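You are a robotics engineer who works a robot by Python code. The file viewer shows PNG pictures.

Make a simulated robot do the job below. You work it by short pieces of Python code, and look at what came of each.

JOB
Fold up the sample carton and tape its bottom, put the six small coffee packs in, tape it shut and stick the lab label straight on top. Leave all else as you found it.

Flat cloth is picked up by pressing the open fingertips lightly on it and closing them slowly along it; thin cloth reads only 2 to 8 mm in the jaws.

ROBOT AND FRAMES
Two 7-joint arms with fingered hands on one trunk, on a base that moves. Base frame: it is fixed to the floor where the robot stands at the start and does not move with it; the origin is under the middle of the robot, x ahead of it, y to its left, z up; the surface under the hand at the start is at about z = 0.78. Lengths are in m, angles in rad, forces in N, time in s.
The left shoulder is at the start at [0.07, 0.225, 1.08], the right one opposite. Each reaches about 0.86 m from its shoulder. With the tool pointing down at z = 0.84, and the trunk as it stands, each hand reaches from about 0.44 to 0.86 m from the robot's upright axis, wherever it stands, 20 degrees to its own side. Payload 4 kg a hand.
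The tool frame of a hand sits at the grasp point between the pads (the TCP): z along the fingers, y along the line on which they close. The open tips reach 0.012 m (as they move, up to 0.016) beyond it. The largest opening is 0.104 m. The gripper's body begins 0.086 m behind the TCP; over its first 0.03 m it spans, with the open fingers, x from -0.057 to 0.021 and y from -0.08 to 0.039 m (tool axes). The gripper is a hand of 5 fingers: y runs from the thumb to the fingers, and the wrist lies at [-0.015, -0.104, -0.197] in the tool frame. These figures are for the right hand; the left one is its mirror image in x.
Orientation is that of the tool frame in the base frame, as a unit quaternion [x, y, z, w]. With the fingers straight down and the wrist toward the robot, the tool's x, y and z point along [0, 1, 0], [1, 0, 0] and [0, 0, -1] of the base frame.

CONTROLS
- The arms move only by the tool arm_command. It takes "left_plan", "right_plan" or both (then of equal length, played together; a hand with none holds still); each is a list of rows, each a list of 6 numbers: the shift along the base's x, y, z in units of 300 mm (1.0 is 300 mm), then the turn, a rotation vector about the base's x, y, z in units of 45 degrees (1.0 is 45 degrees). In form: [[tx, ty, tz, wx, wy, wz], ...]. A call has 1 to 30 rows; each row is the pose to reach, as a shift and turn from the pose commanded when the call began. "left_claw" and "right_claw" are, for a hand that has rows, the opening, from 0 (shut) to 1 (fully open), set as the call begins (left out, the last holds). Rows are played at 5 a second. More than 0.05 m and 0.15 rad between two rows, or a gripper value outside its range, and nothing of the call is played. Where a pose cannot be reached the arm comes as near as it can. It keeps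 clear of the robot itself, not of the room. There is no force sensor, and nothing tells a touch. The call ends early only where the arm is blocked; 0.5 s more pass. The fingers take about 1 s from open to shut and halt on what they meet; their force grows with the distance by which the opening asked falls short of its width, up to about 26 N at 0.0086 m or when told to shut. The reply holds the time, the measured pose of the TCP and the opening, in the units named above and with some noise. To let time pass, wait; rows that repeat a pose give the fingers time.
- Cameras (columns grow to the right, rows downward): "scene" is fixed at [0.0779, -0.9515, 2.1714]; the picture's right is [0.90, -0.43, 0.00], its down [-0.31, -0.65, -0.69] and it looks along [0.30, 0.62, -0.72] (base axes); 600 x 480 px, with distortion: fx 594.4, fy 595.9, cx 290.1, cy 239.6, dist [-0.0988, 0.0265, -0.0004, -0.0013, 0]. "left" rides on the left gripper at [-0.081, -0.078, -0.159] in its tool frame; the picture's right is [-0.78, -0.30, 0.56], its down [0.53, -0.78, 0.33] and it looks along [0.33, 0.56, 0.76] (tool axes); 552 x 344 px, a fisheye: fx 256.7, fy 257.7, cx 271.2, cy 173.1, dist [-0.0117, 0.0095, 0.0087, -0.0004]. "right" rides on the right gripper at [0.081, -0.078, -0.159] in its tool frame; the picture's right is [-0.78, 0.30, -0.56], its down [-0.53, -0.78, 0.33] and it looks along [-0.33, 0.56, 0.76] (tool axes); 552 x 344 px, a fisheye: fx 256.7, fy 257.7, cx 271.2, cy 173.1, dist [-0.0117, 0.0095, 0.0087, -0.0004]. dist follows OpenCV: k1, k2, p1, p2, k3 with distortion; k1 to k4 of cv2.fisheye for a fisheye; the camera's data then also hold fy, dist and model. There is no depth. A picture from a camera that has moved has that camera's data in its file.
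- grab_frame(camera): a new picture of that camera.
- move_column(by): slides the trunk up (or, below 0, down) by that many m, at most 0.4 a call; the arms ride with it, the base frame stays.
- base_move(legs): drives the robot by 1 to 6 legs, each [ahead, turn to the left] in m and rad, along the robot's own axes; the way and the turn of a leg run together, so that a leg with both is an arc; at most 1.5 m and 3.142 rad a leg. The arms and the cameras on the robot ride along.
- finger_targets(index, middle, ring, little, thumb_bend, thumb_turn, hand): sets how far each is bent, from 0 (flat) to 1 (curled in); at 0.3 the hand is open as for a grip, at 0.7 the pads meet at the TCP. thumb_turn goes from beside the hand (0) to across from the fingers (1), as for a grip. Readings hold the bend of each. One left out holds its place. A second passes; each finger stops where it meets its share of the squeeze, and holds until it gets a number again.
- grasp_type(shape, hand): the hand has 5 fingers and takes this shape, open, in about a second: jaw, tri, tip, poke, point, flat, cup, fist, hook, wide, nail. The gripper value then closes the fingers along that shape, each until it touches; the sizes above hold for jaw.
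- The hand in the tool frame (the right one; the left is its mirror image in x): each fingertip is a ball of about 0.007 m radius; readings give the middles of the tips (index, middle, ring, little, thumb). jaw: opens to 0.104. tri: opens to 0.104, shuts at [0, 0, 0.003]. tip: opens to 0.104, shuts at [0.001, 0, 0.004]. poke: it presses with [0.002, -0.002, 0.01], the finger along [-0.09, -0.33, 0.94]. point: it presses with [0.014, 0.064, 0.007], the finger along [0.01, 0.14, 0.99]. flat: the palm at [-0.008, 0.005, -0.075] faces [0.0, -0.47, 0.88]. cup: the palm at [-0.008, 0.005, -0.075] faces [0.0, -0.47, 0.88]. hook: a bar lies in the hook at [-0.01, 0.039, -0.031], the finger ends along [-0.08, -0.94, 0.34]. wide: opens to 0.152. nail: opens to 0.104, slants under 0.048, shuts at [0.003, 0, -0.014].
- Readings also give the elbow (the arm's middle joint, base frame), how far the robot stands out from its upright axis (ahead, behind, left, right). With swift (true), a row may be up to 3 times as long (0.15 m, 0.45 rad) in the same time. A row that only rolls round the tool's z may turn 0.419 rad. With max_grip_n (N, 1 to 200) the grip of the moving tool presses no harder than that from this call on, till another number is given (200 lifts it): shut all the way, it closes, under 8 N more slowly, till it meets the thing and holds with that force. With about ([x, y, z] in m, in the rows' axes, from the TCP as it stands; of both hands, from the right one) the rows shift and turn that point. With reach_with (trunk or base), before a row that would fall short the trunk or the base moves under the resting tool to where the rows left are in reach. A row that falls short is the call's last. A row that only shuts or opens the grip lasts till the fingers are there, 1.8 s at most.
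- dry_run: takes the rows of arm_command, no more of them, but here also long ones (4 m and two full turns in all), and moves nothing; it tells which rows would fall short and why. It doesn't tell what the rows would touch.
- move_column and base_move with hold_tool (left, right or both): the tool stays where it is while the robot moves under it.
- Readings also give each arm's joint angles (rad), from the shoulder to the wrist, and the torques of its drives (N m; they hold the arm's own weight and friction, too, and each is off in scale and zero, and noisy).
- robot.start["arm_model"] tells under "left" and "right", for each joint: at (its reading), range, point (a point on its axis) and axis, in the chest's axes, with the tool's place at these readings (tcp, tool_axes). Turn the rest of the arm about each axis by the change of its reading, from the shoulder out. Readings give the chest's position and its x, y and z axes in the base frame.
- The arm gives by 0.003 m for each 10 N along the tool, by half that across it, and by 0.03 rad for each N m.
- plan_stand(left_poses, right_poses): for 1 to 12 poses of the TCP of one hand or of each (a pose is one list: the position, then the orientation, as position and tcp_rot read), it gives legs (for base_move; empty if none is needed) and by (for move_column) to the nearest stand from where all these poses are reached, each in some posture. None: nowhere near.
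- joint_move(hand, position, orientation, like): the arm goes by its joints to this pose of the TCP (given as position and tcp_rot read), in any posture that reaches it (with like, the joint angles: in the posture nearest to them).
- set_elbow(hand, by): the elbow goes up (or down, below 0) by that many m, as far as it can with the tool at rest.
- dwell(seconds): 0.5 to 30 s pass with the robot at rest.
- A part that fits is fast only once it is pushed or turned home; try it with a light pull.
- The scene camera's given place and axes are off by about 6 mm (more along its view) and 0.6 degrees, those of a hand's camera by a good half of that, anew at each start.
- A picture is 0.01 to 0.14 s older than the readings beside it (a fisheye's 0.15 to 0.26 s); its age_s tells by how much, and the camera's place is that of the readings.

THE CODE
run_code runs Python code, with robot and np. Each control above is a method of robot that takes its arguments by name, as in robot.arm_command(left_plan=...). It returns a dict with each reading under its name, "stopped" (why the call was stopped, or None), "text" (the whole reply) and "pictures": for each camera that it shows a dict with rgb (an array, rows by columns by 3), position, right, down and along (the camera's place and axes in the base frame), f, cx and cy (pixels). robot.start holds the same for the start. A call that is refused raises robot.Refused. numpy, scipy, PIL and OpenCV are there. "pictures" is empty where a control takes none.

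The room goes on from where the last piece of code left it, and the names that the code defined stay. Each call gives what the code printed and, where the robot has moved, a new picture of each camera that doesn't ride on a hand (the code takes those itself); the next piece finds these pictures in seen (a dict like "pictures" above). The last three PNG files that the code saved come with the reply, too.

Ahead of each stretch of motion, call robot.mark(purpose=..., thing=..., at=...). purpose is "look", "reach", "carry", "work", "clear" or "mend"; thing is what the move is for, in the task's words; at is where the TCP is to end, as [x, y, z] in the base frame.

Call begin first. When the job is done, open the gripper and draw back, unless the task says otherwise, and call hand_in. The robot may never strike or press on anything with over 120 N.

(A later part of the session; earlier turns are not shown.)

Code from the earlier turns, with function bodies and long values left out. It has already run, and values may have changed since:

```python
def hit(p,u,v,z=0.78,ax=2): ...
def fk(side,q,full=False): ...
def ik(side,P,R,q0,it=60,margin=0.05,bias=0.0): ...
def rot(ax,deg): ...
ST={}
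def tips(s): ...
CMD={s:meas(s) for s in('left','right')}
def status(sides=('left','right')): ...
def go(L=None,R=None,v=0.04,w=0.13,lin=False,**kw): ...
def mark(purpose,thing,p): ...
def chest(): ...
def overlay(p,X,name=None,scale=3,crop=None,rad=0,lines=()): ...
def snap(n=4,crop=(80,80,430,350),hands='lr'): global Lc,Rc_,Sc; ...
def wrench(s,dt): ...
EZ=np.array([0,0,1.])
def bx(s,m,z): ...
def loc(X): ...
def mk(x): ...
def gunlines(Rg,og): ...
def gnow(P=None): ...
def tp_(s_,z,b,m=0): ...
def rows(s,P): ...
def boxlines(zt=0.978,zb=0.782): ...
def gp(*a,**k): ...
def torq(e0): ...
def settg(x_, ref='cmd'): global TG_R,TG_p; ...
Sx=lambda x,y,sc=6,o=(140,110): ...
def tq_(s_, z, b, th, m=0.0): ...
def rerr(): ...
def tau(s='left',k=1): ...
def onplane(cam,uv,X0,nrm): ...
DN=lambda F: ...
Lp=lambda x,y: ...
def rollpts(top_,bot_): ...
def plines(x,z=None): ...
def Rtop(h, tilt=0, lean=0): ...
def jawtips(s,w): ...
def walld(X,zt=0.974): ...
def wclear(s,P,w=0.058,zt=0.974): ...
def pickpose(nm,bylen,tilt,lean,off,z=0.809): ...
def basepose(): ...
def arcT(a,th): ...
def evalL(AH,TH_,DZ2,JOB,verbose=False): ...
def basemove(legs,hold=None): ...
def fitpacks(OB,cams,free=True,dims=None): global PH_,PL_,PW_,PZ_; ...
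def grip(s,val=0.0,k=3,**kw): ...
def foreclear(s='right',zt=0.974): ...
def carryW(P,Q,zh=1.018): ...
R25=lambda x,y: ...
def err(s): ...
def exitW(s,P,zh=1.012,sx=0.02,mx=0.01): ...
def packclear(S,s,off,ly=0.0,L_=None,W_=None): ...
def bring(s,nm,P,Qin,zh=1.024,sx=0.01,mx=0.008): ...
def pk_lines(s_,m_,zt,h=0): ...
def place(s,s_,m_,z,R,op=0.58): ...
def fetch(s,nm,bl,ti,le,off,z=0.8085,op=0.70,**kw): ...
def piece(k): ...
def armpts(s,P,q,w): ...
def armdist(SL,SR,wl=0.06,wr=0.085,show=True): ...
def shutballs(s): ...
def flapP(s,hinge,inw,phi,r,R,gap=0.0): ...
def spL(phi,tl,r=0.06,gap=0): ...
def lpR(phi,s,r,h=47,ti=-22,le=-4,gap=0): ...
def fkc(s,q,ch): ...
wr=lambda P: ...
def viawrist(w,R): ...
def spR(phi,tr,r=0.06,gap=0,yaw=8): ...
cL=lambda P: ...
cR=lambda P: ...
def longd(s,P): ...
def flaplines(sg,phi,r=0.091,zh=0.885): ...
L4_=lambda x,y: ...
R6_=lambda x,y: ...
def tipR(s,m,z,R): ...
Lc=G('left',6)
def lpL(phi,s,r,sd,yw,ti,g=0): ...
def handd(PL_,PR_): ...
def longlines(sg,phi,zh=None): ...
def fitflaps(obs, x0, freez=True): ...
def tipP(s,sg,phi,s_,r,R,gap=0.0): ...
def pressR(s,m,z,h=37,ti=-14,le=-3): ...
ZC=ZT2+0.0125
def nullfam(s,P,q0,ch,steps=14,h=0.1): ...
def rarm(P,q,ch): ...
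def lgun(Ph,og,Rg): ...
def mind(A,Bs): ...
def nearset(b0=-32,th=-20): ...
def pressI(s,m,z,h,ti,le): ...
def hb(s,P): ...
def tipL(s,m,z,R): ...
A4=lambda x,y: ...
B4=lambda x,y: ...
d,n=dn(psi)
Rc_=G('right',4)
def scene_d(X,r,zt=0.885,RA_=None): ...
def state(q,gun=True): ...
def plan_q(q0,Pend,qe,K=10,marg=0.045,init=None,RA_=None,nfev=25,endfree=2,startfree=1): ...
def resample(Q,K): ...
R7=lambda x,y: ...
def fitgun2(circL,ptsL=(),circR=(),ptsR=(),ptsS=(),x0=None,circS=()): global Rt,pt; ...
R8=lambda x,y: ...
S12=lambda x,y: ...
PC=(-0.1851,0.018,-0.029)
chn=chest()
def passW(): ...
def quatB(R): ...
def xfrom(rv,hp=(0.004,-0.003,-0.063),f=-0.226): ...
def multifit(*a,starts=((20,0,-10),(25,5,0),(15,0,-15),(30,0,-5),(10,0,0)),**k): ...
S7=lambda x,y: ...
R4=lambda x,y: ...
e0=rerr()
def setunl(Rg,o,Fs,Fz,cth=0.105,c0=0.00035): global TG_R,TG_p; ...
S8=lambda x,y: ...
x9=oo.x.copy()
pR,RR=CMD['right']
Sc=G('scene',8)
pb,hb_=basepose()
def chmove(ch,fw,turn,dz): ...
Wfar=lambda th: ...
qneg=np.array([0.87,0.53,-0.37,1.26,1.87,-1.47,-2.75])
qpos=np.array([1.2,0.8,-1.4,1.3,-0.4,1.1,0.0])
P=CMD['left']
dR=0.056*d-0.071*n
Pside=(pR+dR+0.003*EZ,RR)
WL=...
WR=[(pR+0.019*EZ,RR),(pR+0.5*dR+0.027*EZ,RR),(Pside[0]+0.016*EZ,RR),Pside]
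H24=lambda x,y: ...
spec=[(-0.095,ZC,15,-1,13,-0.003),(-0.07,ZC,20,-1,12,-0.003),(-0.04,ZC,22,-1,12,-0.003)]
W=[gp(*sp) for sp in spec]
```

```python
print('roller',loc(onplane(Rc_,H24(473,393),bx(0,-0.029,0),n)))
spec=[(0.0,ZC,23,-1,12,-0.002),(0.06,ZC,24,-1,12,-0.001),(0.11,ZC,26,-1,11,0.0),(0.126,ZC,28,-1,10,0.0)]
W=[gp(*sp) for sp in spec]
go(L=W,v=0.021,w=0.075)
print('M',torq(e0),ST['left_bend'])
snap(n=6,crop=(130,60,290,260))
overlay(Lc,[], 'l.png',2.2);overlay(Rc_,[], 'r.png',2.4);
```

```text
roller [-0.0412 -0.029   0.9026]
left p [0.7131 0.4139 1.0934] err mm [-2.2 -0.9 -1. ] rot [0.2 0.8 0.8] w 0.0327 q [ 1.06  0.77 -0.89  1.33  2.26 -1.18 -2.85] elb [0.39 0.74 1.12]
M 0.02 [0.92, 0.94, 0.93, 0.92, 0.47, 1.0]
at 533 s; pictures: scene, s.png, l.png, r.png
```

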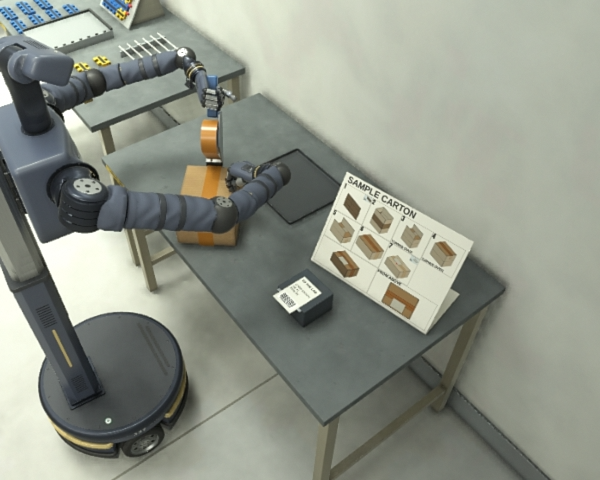

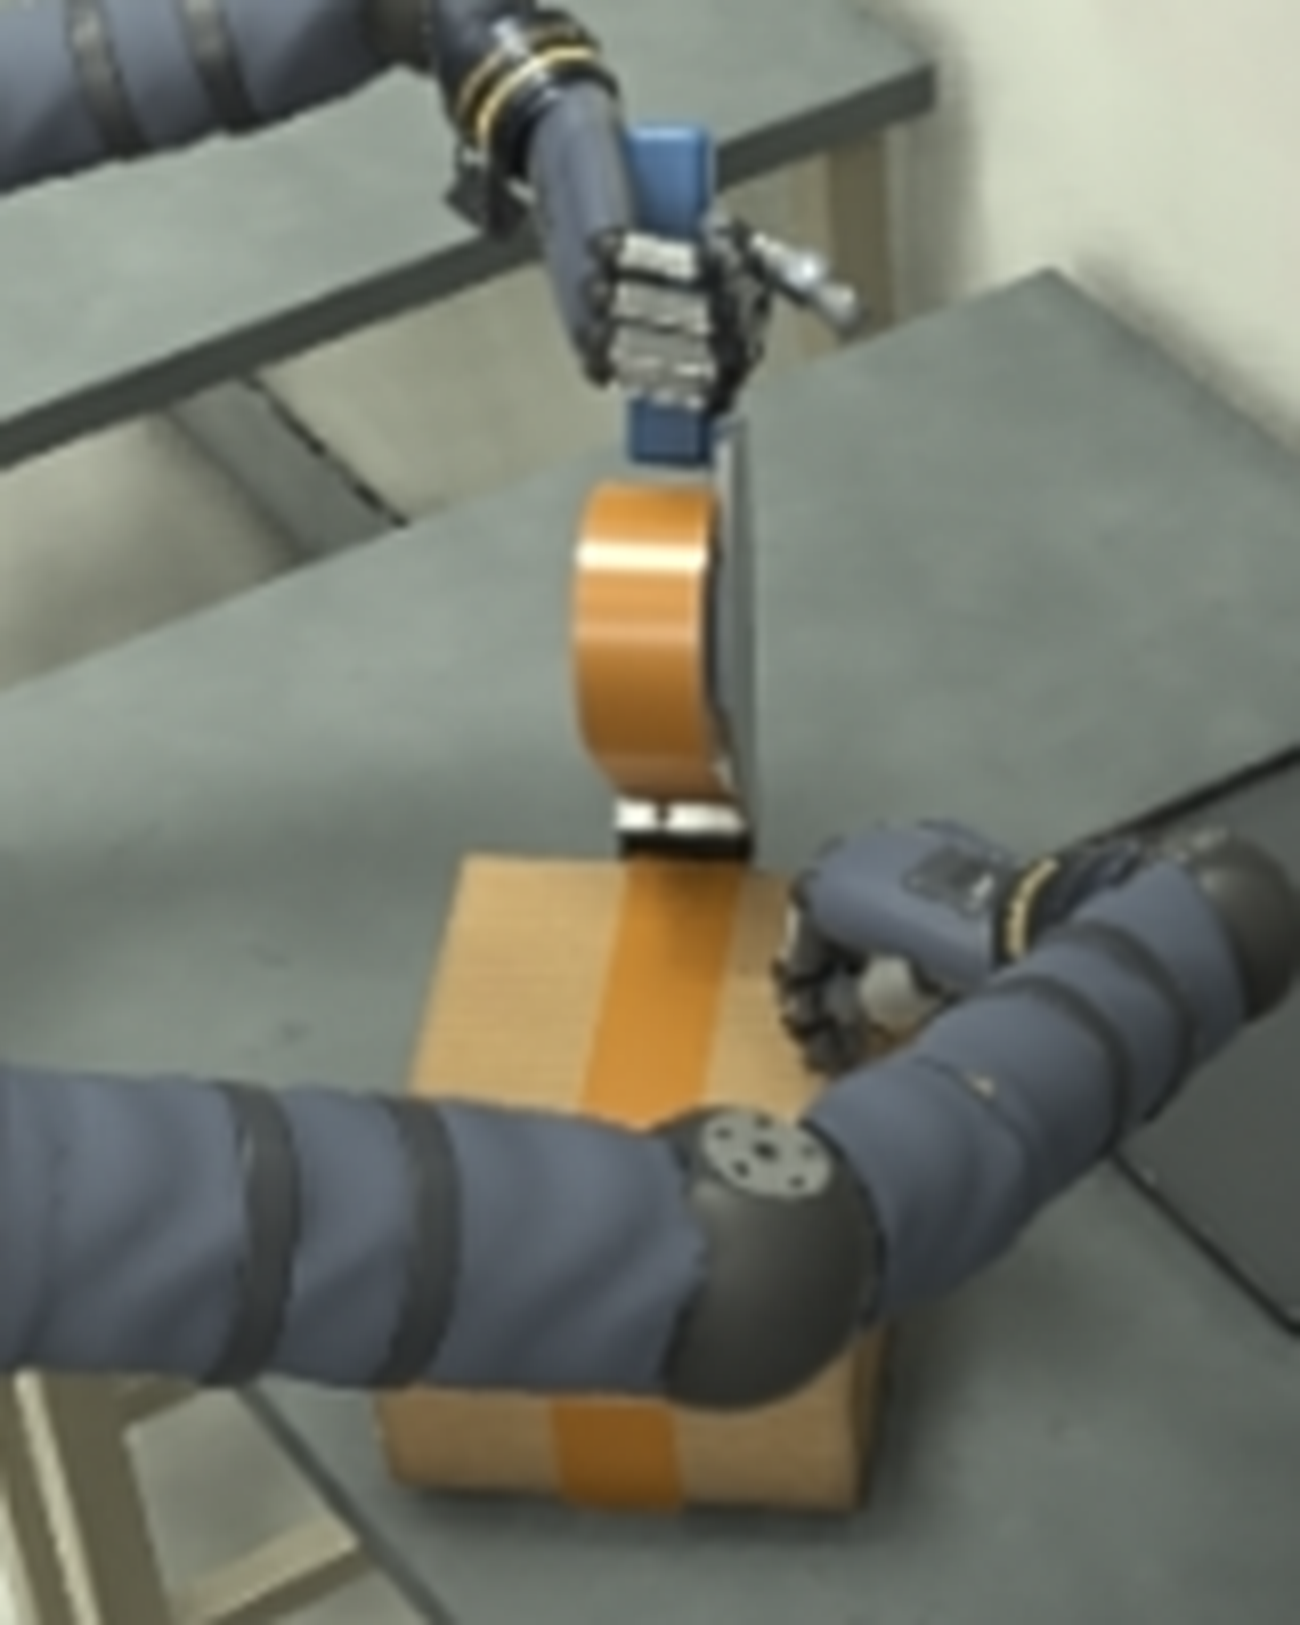

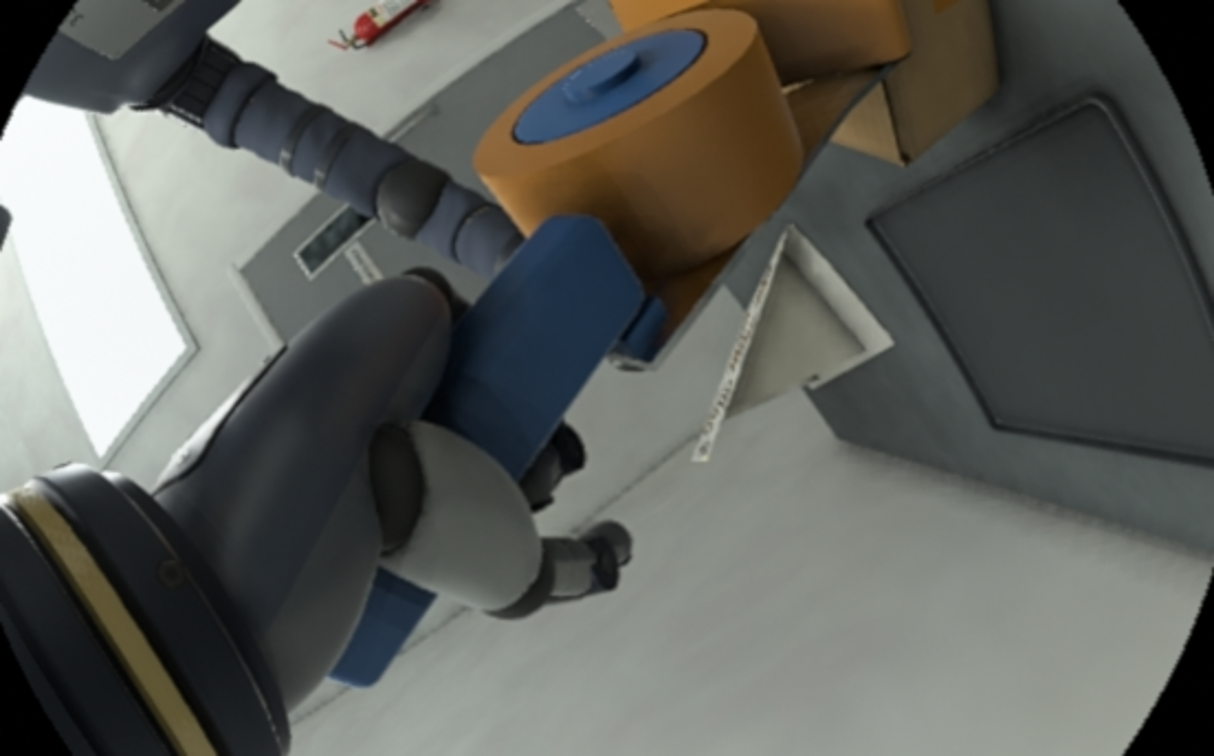

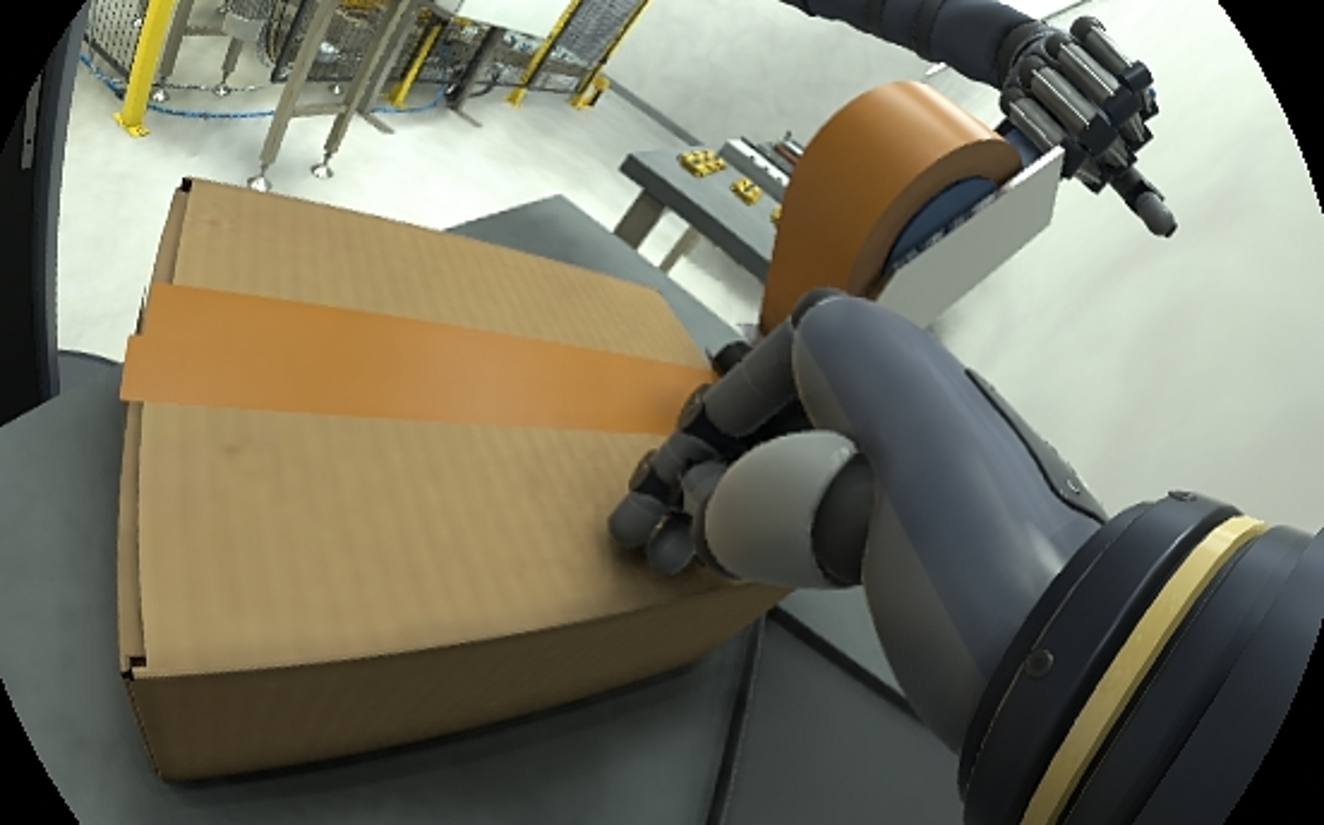

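```python
S8=lambda x,y:Sx(x,y,1300/160,(130,60))
cL_=rollpts([(474,161),(491,175),(568,158),(648,119),(720,69),(756,26),(730,9),(668,18),(598,48),(516,103)],[(668,274),(726,248),(775,206),(802,163)])
oo=fitgun2(cL_,[(PC,Lp(655,365),1)],ptsS=[((-0.299,0.031,0),S8(668,135),0.6),((0,0,0.026),S8(620,842),0.8),((0,0,-0.026),S8(750,848),0.8)],x0=x9);x10=oo.x.copy();Rg,og=mk(oo.x)
print('model',loc(gnow(CMD['left'])[0]))
print('far wall corners by left cam',loc(hit(Lc,*Lp(906,162),0.882)),loc(hit(Lc,*Lp(997,88),0.782)),'tray corner',loc(hit(Lc,*Lp(868,222),0.795)),loc(hit(Lc,*Lp(1100,94),0.795)))
overlay(Lc,[og+Rg@PC], 'l.png',2.2,lines=gunlines(Rg,og)+boxlines(0.885));overlay(Sc,[], 's.png',9,(160,60,280,200),lines=gunlines(Rg,og));
settg(x10)
Wfar=lambda th:[tp_(0.158,0.89,36),tp_(0.163,0.86,47),tq_(0.148,0.838,53,0),tq_(0.146,0.838,53,th),tq_(0.147,0.83,40,th),tq_(0.149,0.83,25,th-2)]
q0=np.array(ST['left_joint angles']);chn=chest()
for fw,tu,dz in [(0.10,0,0),(0.12,0,0),(0.10,0,-0.1),(0.08,0,-0.15)]:
    ch=chmove(chn,fw,tu,dz);print(fw,tu,dz);q=q0.copy()
    for P in [CMD['left']]+Wfar(10):
        q,e,a,el=ik('left',ch[1].T@(P[0]-ch[0]),ch[1].T@P[1],q,it=50,bias=0.03);print('   ',q.round(2),round(e,3),(ch[0]+ch[1]@el).round(2),(P[0]+P[1]@[0.015,-0.104,-0.197]).round(2),(P[0]+P[1]@[-0.081,-0.078,-0.159]).round(2))
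```

```text
[-0.195   0.1133 -0.0079] [ 10.2  13.4 -39.3] rms mm 0.55 roller [0.1417 0.0016 0.8822] lean 23.3 axis [ 0.01   1.    -0.003]
model [0.1476 0.     0.8863]
far wall corners by left cam [ 0.1366 -0.0868  0.882 ] [ 0.1369 -0.09    0.782 ] tray corner [-0.0099 -0.2496  0.795 ] [ 0.2104 -0.0696  0.795 ]
0.1 0 0
    [ 0.67  0.88 -0.5   1.77  2.09 -1.16 -2.66] 0.0 [0.42 0.77 1.08] [0.68 0.62 1.18] [0.69 0.61 1.07]
    [ 0.61  0.66 -0.2   1.46  2.07 -1.47 -2.67] 0.0 [0.43 0.72 1.03] [0.72 0.68 1.14] [0.72 0.65 1.03]
    [ 0.62  0.5  -0.03  1.12  2.02 -1.69 -2.77] 0.0 [0.45 0.68 1.01] [0.75 0.71 1.06] [0.74 0.67 0.96]
    [ 0.62  0.44  0.01  0.96  2.01 -1.75 -2.83] 0.0 [0.45 0.66 1.01] [0.76 0.72 1.  ] [0.74 0.66 0.91]
    [ 0.61  0.38  0.1   0.9   2.04 -1.79 -2.75] 0.0 [0.45 0.64 1.  ] [0.75 0.71 0.98] [0.72 0.65 0.9 ]
    [ 0.51  0.39  0.08  1.26  1.94 -1.68 -2.69] 0.0 [0.43 0.65 0.98] [0.73 0.68 1.03] [0.71 0.64 0.94]
    [ 0.44  0.43  0.01  1.61  1.78 -1.58 -2.63] 0.0 [0.41 0.66 0.97] [0.69 0.64 1.1 ] [0.69 0.61 1.  ]
0.12 0 0
    [ 0.62  0.93 -0.48  1.85  2.11 -1.13 -2.65] 0.0 [0.43 0.78 1.08] [0.68 0.62 1.18] [0.69 0.61 1.07]
    [ 0.54  0.69 -0.17  1.55  2.09 -1.45 -2.65] 0.0 [0.44 0.73 1.03] [0.72 0.68 1.14] [0.72 0.65 1.03]
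    [ 0.54  0.52 -0.01  1.22  2.04 -1.67 -2.74] 0.0 [0.45 0.68 1.  ] [0.75 0.71 1.06] [0.74 0.67 0.96]
    [ 0.53  0.46  0.03  1.08  2.04 -1.73 -2.8 ] 0.0 [0.45 0.66 0.99] [0.76 0.72 1.  ] [0.74 0.66 0.91]
    [ 0.53  0.39  0.11  1.02  2.07 -1.76 -2.71] 0.0 [0.45 0.65 0.98] [0.75 0.71 0.98] [0.72 0.65 0.9 ]
    [ 0.44  0.41  0.09  1.35  1.97 -1.67 -2.67] 0.0 [0.43 0.65 0.97] [0.73 0.68 1.03] [0.71 0.64 0.94]
    [ 0.38  0.44  0.02  1.69  1.8  -1.56 -2.61] 0.0 [0.41 0.66 0.97] [0.69 0.64 1.1 ] [0.69 0.61 1.  ]
0.1 0 -0.1
    [ 0.91  0.9  -0.52  1.78  2.14 -1.22 -2.45] 0.0 [0.45 0.77 1.02] [0.68 0.62 1.18] [0.69 0.61 1.07]
    [ 0.8   0.71 -0.23  1.51  2.13 -1.47 -2.46] 0.0 [0.46 0.73 0.97] [0.72 0.68 1.14] [0.72 0.65 1.03]
    [ 0.72  0.55 -0.04  1.26  2.08 -1.64 -2.53] 0.0 [0.47 0.69 0.94] [0.75 0.71 1.06] [0.74 0.67 0.96]
    [ 0.67  0.49  0.02  1.18  2.08 -1.68 -2.57] 0.0 [0.46 0.67 0.92] [0.76 0.72 1.  ] [0.74 0.66 0.91]
    [ 0.64  0.43  0.11  1.16  2.11 -1.68 -2.47] 0.0 [0.46 0.66 0.91] [0.75 0.71 0.98] [0.72 0.65 0.9 ]
    [ 0.61  0.45  0.07  1.42  2.   -1.62 -2.44] 0.0 [0.45 0.66 0.9 ] [0.73 0.68 1.03] [0.71 0.64 0.94]
    [ 0.61  0.49 -0.02  1.7   1.85 -1.57 -2.39] 0.0 [0.45 0.67 0.91] [0.69 0.64 1.1 ] [0.69 0.61 1.  ]
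0.08 0 -0.15
    [ 1.08  0.83 -0.55  1.67  2.14 -1.3  -2.39] 0.0 [0.46 0.75 0.99] [0.68 0.62 1.18] [0.69 0.61 1.07]
    [ 0.97  0.68 -0.28  1.4   2.12 -1.5  -2.4 ] 0.0 [0.47 0.72 0.96] [0.72 0.68 1.14] [0.72 0.65 1.03]
    [ 0.88  0.55 -0.08  1.19  2.07 -1.65 -2.46] 0.0 [0.48 0.69 0.92] [0.75 0.71 1.06] [0.74 0.67 0.96]
    [ 0.8   0.5  -0.01  1.13  2.07 -1.67 -2.49] 0.0 [0.47 0.67 0.9 ] [0.76 0.72 1.  ] [0.74 0.66 0.91]
    [ 0.76  0.43  0.08  1.12  2.1  -1.66 -2.39] 0.0 [0.46 0.66 0.89] [0.75 0.71 0.98] [0.72 0.65 0.9 ]
    [ 0.75  0.45  0.04  1.36  2.   -1.62 -2.37] 0.0 [0.46 0.66 0.88] [0.73 0.68 1.03] [0.71 0.64 0.94]
    [ 0.77  0.49 -0.06  1.62  1.86 -1.58 -2.32] 0.0 [0.46 0.67 0.89] [0.69 0.64 1.1 ] [0.69 0.61 1.  ]
at 533 s; pictures: l.png, s.png
```

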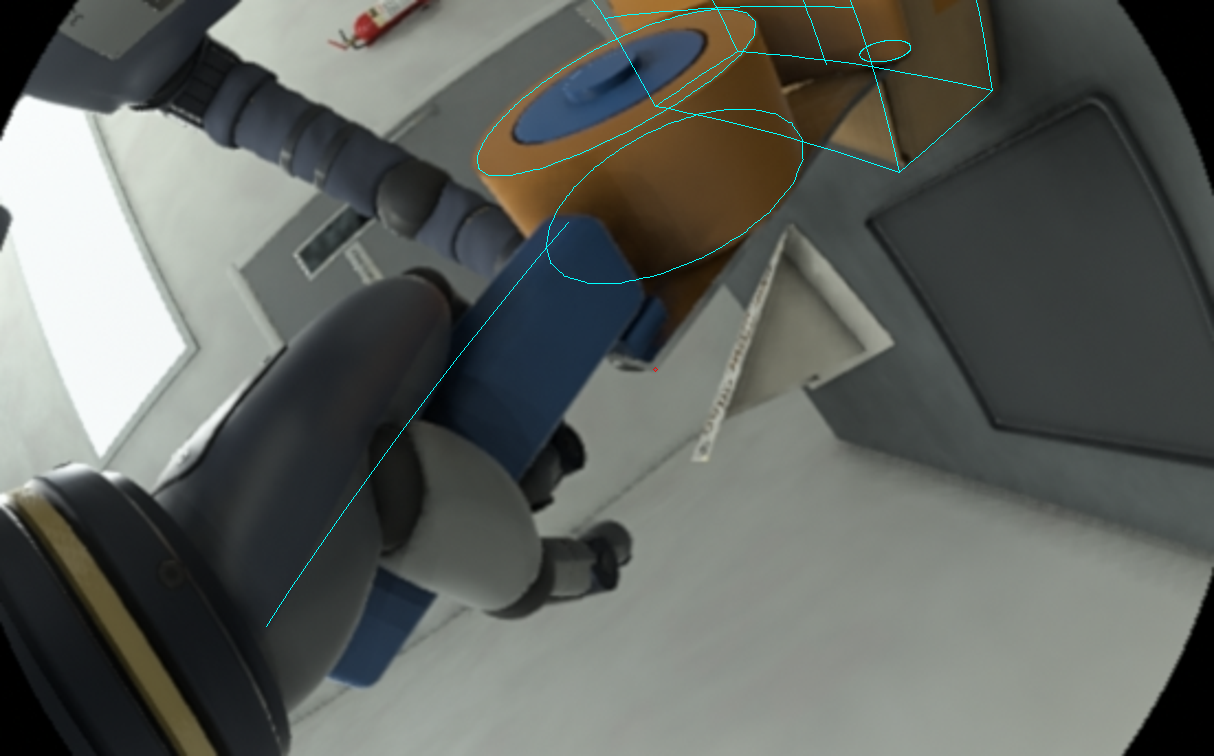

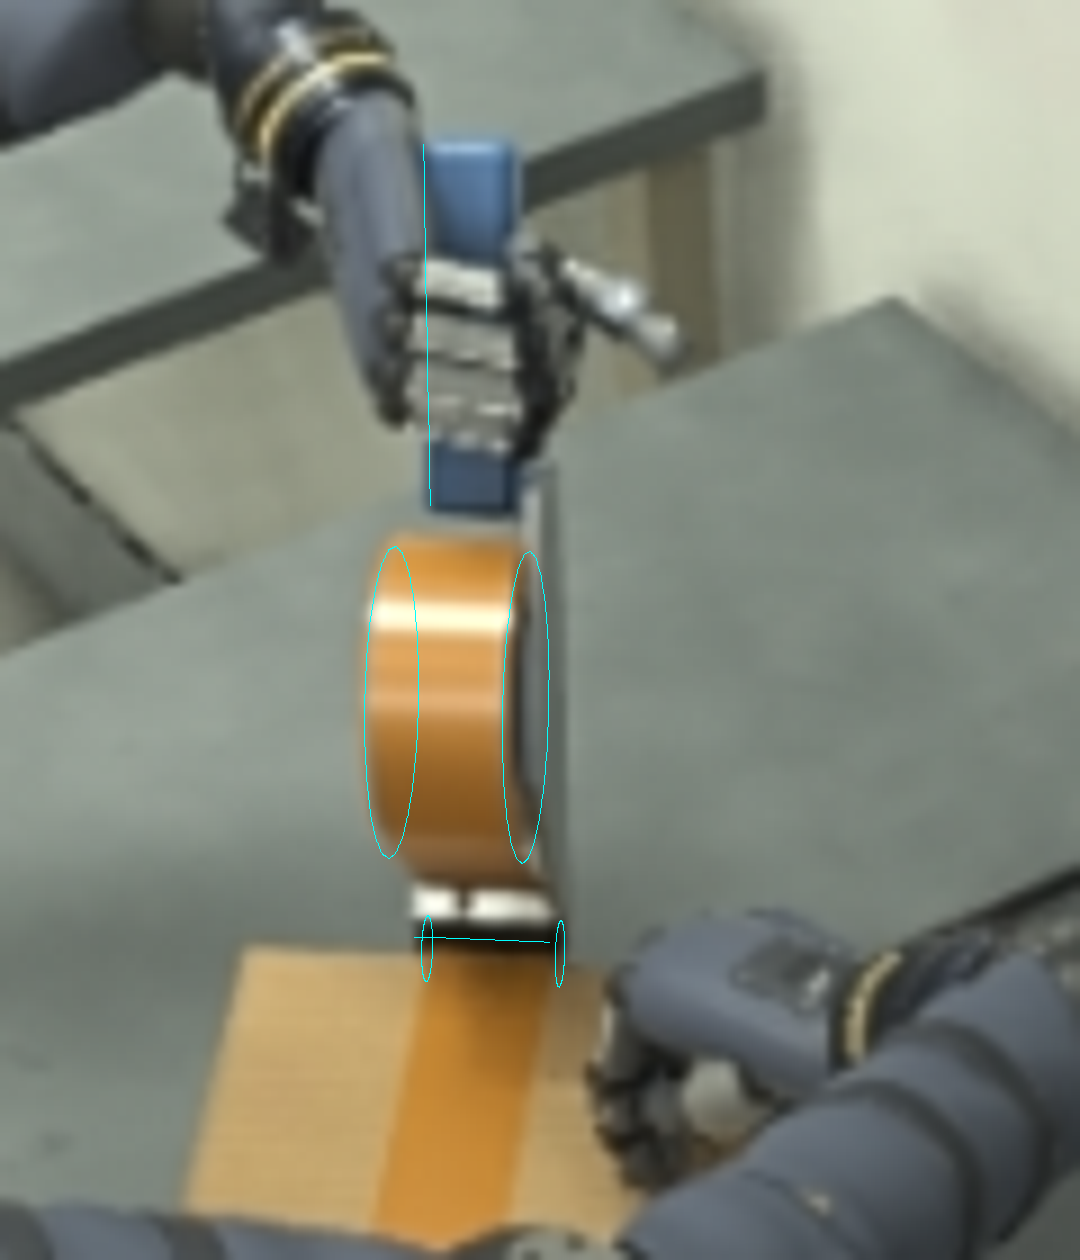

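```python
mark('work','tape on the carton top: come closer for the far wall',tq_(0.149,0.838,53,8)[0])
basemove([[0.11,0.0]],hold='both')
chn=chest();print(chn[0],loc(tips('right'))[:3],ST['left_bend'])
W=[tp_(0.150,0.885,38),tp_(0.153,0.876,52),tq_(0.149,0.872,54,8),tq_(0.149,0.836,54,8),tq_(0.149,0.832,40,8),tq_(0.151,0.832,25,7)]
print(robot.dry_run(left_plan=rows('left',W))['text'].split('\n')[0][:330])
snap(n=6,crop=(130,60,290,260))
o,Rg=gnow(CMD['left']);overlay(Lc,[], 'l.png',2.2,lines=gunlines(Rg,o)+boxlines(0.885));overlay(Rc_,[], 'r.png',2.4,lines=boxlines(0.885));
```

```text
base [ 0.1096 -0.0094  0.    ] 0.57 None
left p [0.7108 0.4128 1.0949] err mm [-4.5 -2.   0.5] rot [0.3 0.3 0.9] w 0.0327 q [ 0.87  1.07 -0.86  1.83  2.32 -0.95 -2.78] elb [0.42 0.8  1.14]
right p [0.6061 0.2713 0.8943] err mm [-6.8  3.5  6.9] rot [ 0.4 -0.6  0.1] w 0.0 q [ 1.12  0.58 -1.54  1.48  2.34 -0.98 -1.46] elb [ 0.46 -0.1   1.11]
[0.1713 0.3168 1.2373] [[ 0.0044 -0.0711  0.8945]
 [ 0.0139 -0.0823  0.8933]
 [ 0.0341 -0.0829  0.8935]] [0.92, 0.93, 0.93, 0.92, 0.47, 1.0]
every row is in reach
at 536 s; pictures: scene, s.png, l.png, r.png
```

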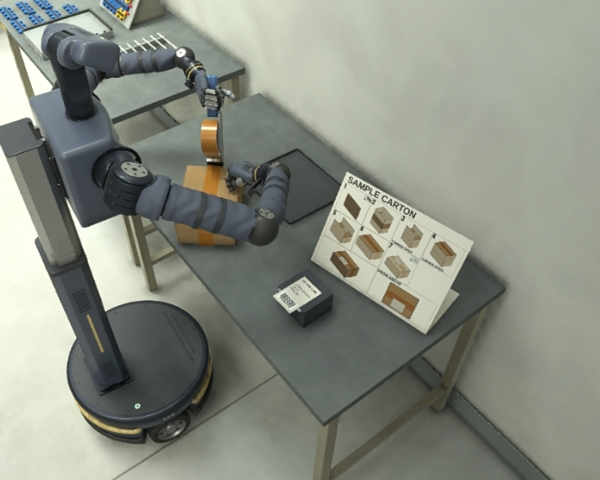

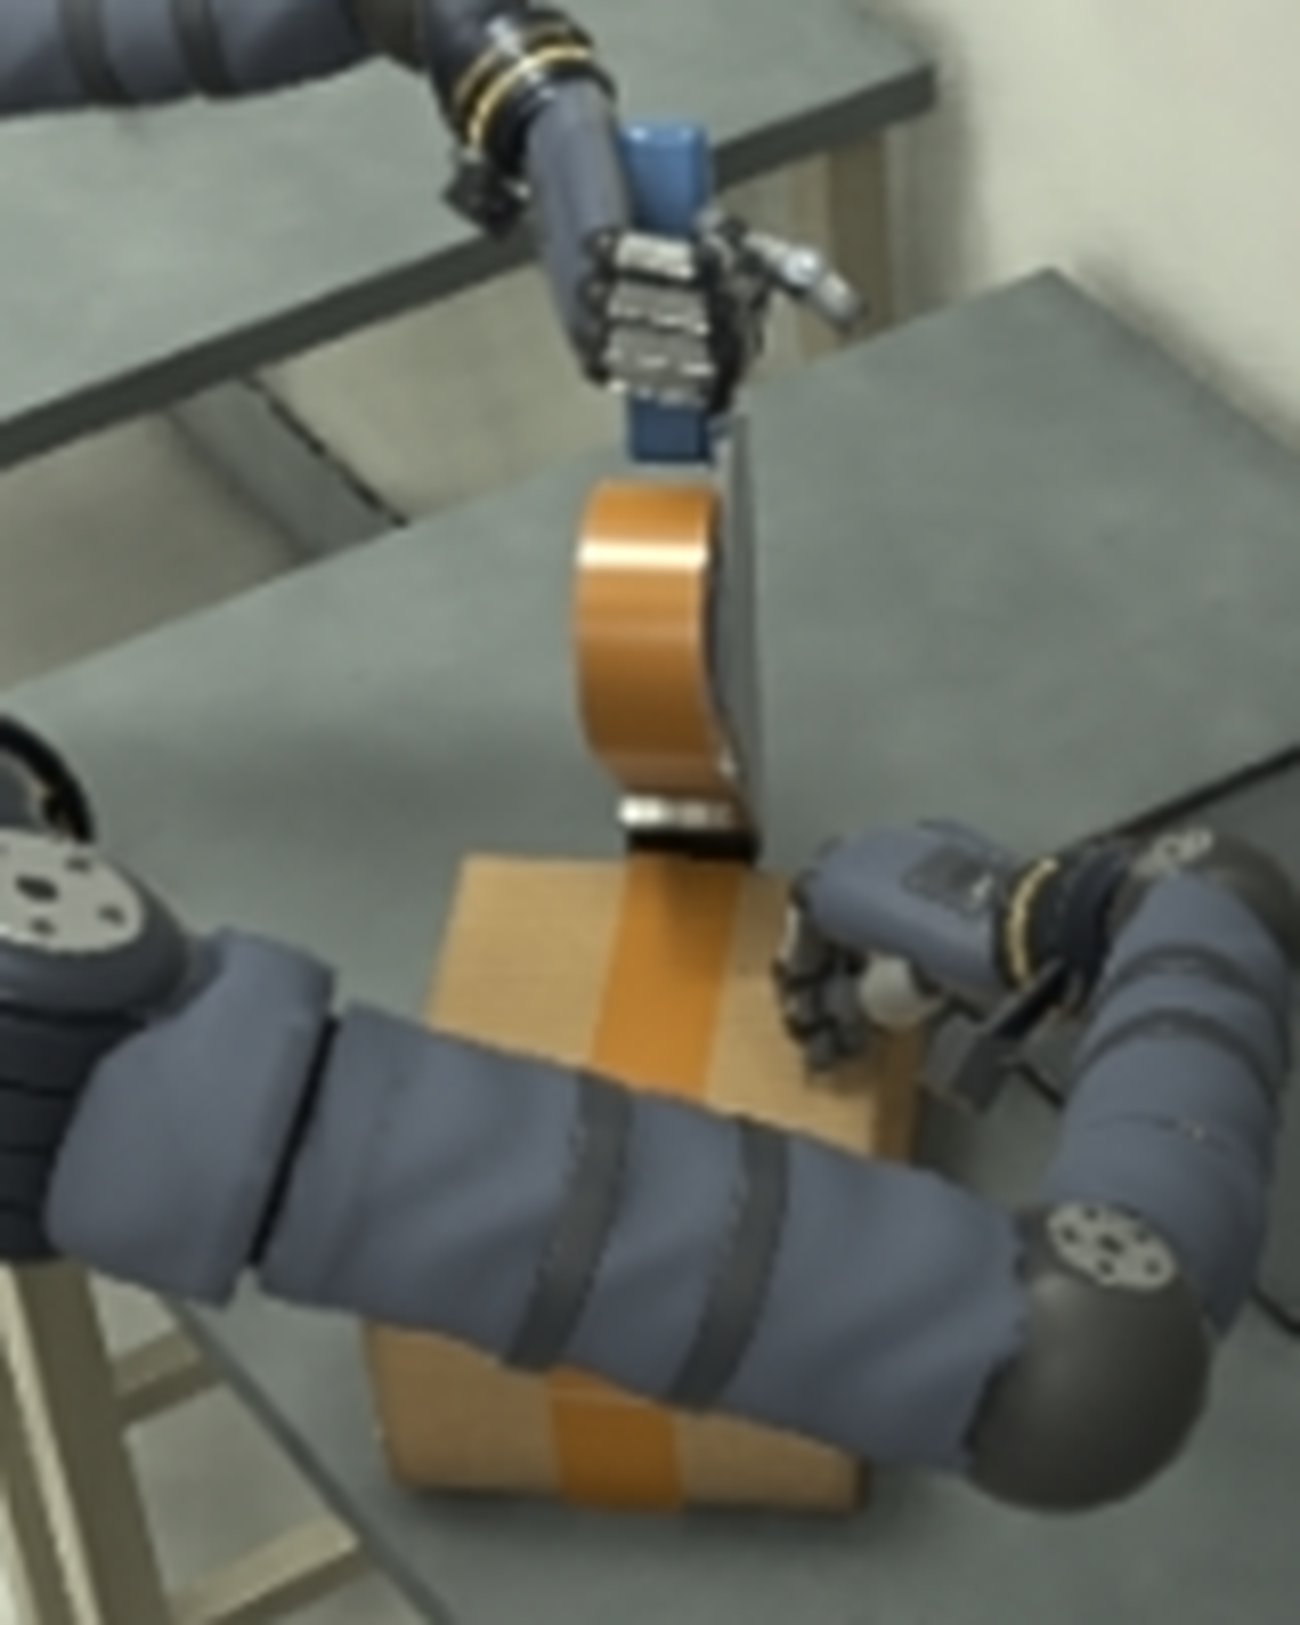

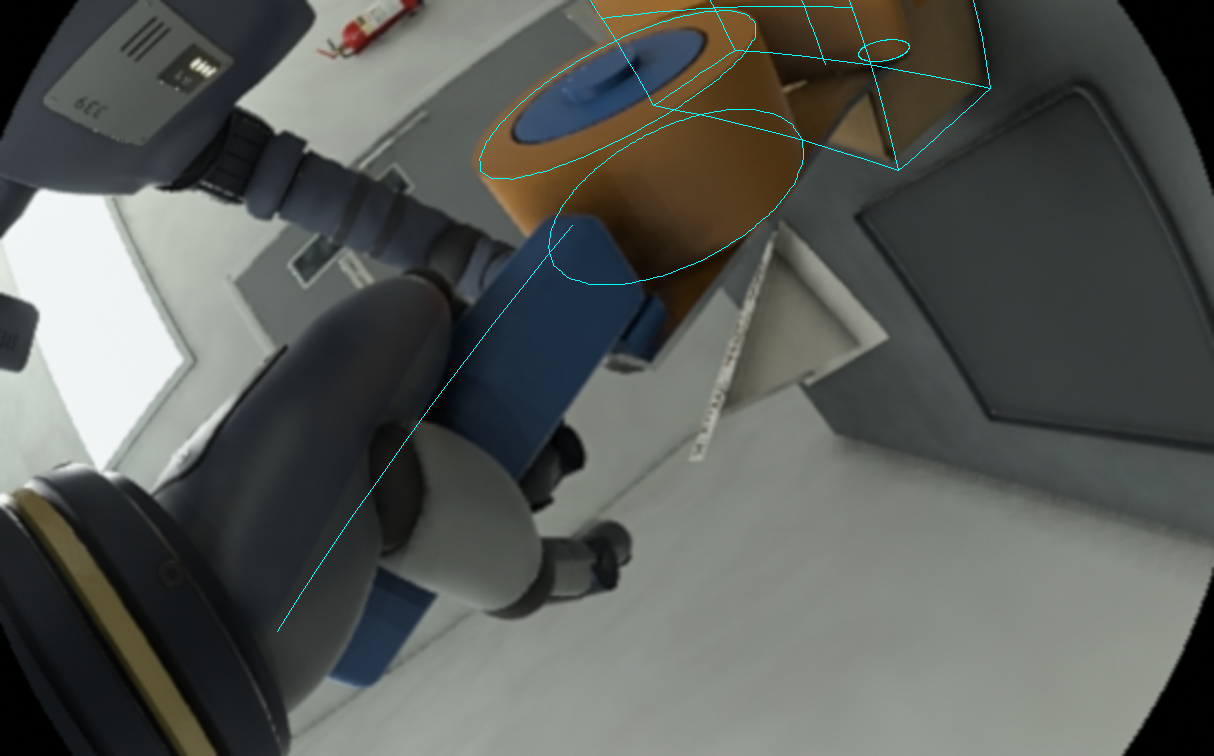

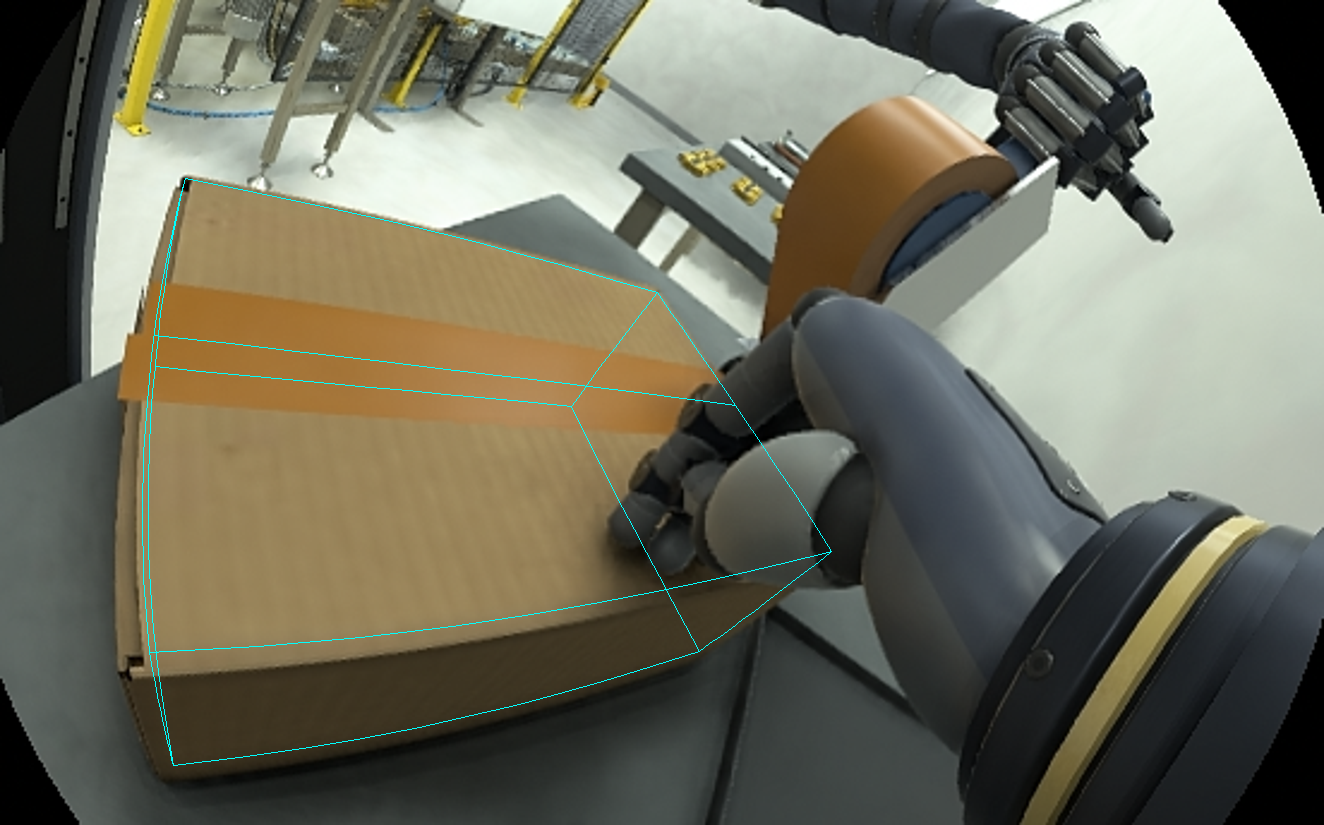

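```python
mark('work','tape on the carton top: roll down the far wall',tq_(0.149,0.834,54,8)[0])
go(L=[tp_(0.149,0.882,38,0.002),tp_(0.153,0.871,54,0.002)],v=0.02,w=0.08)
e0=rerr();t0=tau();tR0=err('right')
for th in (4,7.5,11):
    go(L=[tq_(0.148,0.869,54,th,0.002)],v=0.014,w=0.07,quiet=True)
    M=torq(e0);print(th,'M',M,'F',DN(wrench('left',tau()-t0)),ST['left_bend'],(err('right')-tR0).round(4))
    if M<-0.85: break
status()
snap(n=6,crop=(130,60,290,260))
overlay(Lc,[], 'l.png',2.2,lines=boxlines(0.885));overlay(Rc_,[], 'r.png',2.4);
```

```text
left p [0.784  0.5019 1.0276] err mm [-3.  -0.7 -0.4] rot [0.8 0.5 0.8] w 0.0326 q [ 0.61  0.67 -0.32  1.1   2.37 -1.55 -2.83] elb [0.44 0.72 1.04]
4 M -0.02 F [-0.8  0.8 -0.3] [0.92, 0.93, 0.93, 0.92, 0.47, 1.0] [0. 0. 0.]
7.5 M -0.13 F [-3.8 -1.9 -0.8] [0.92, 0.93, 0.93, 0.92, 0.47, 1.0] [-0.0001  0.0001  0.    ]
11 M 0.05 F [-2.7 -2.  -1.5] [0.92, 0.93, 0.93, 0.92, 0.47, 1.0] [-0.0003  0.0002  0.    ]
left p [0.779  0.4983 1.0295] err mm [-4.9 -0.5  1. ] rot [0.8 0.6 0.4] w 0.0327 q [ 0.56  0.59 -0.21  1.07  2.4  -1.58 -2.73] elb [0.44 0.7  1.01]
right p [0.6062 0.2714 0.8945] err mm [-6.7  3.6  7.1] rot [ 0.3 -0.6  0.2] w 0.0 q [ 1.12  0.58 -1.54  1.48  2.34 -0.98 -1.46] elb [ 0.46 -0.1   1.11]
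at 541 s; pictures: scene, s.png, l.png, r.png
```

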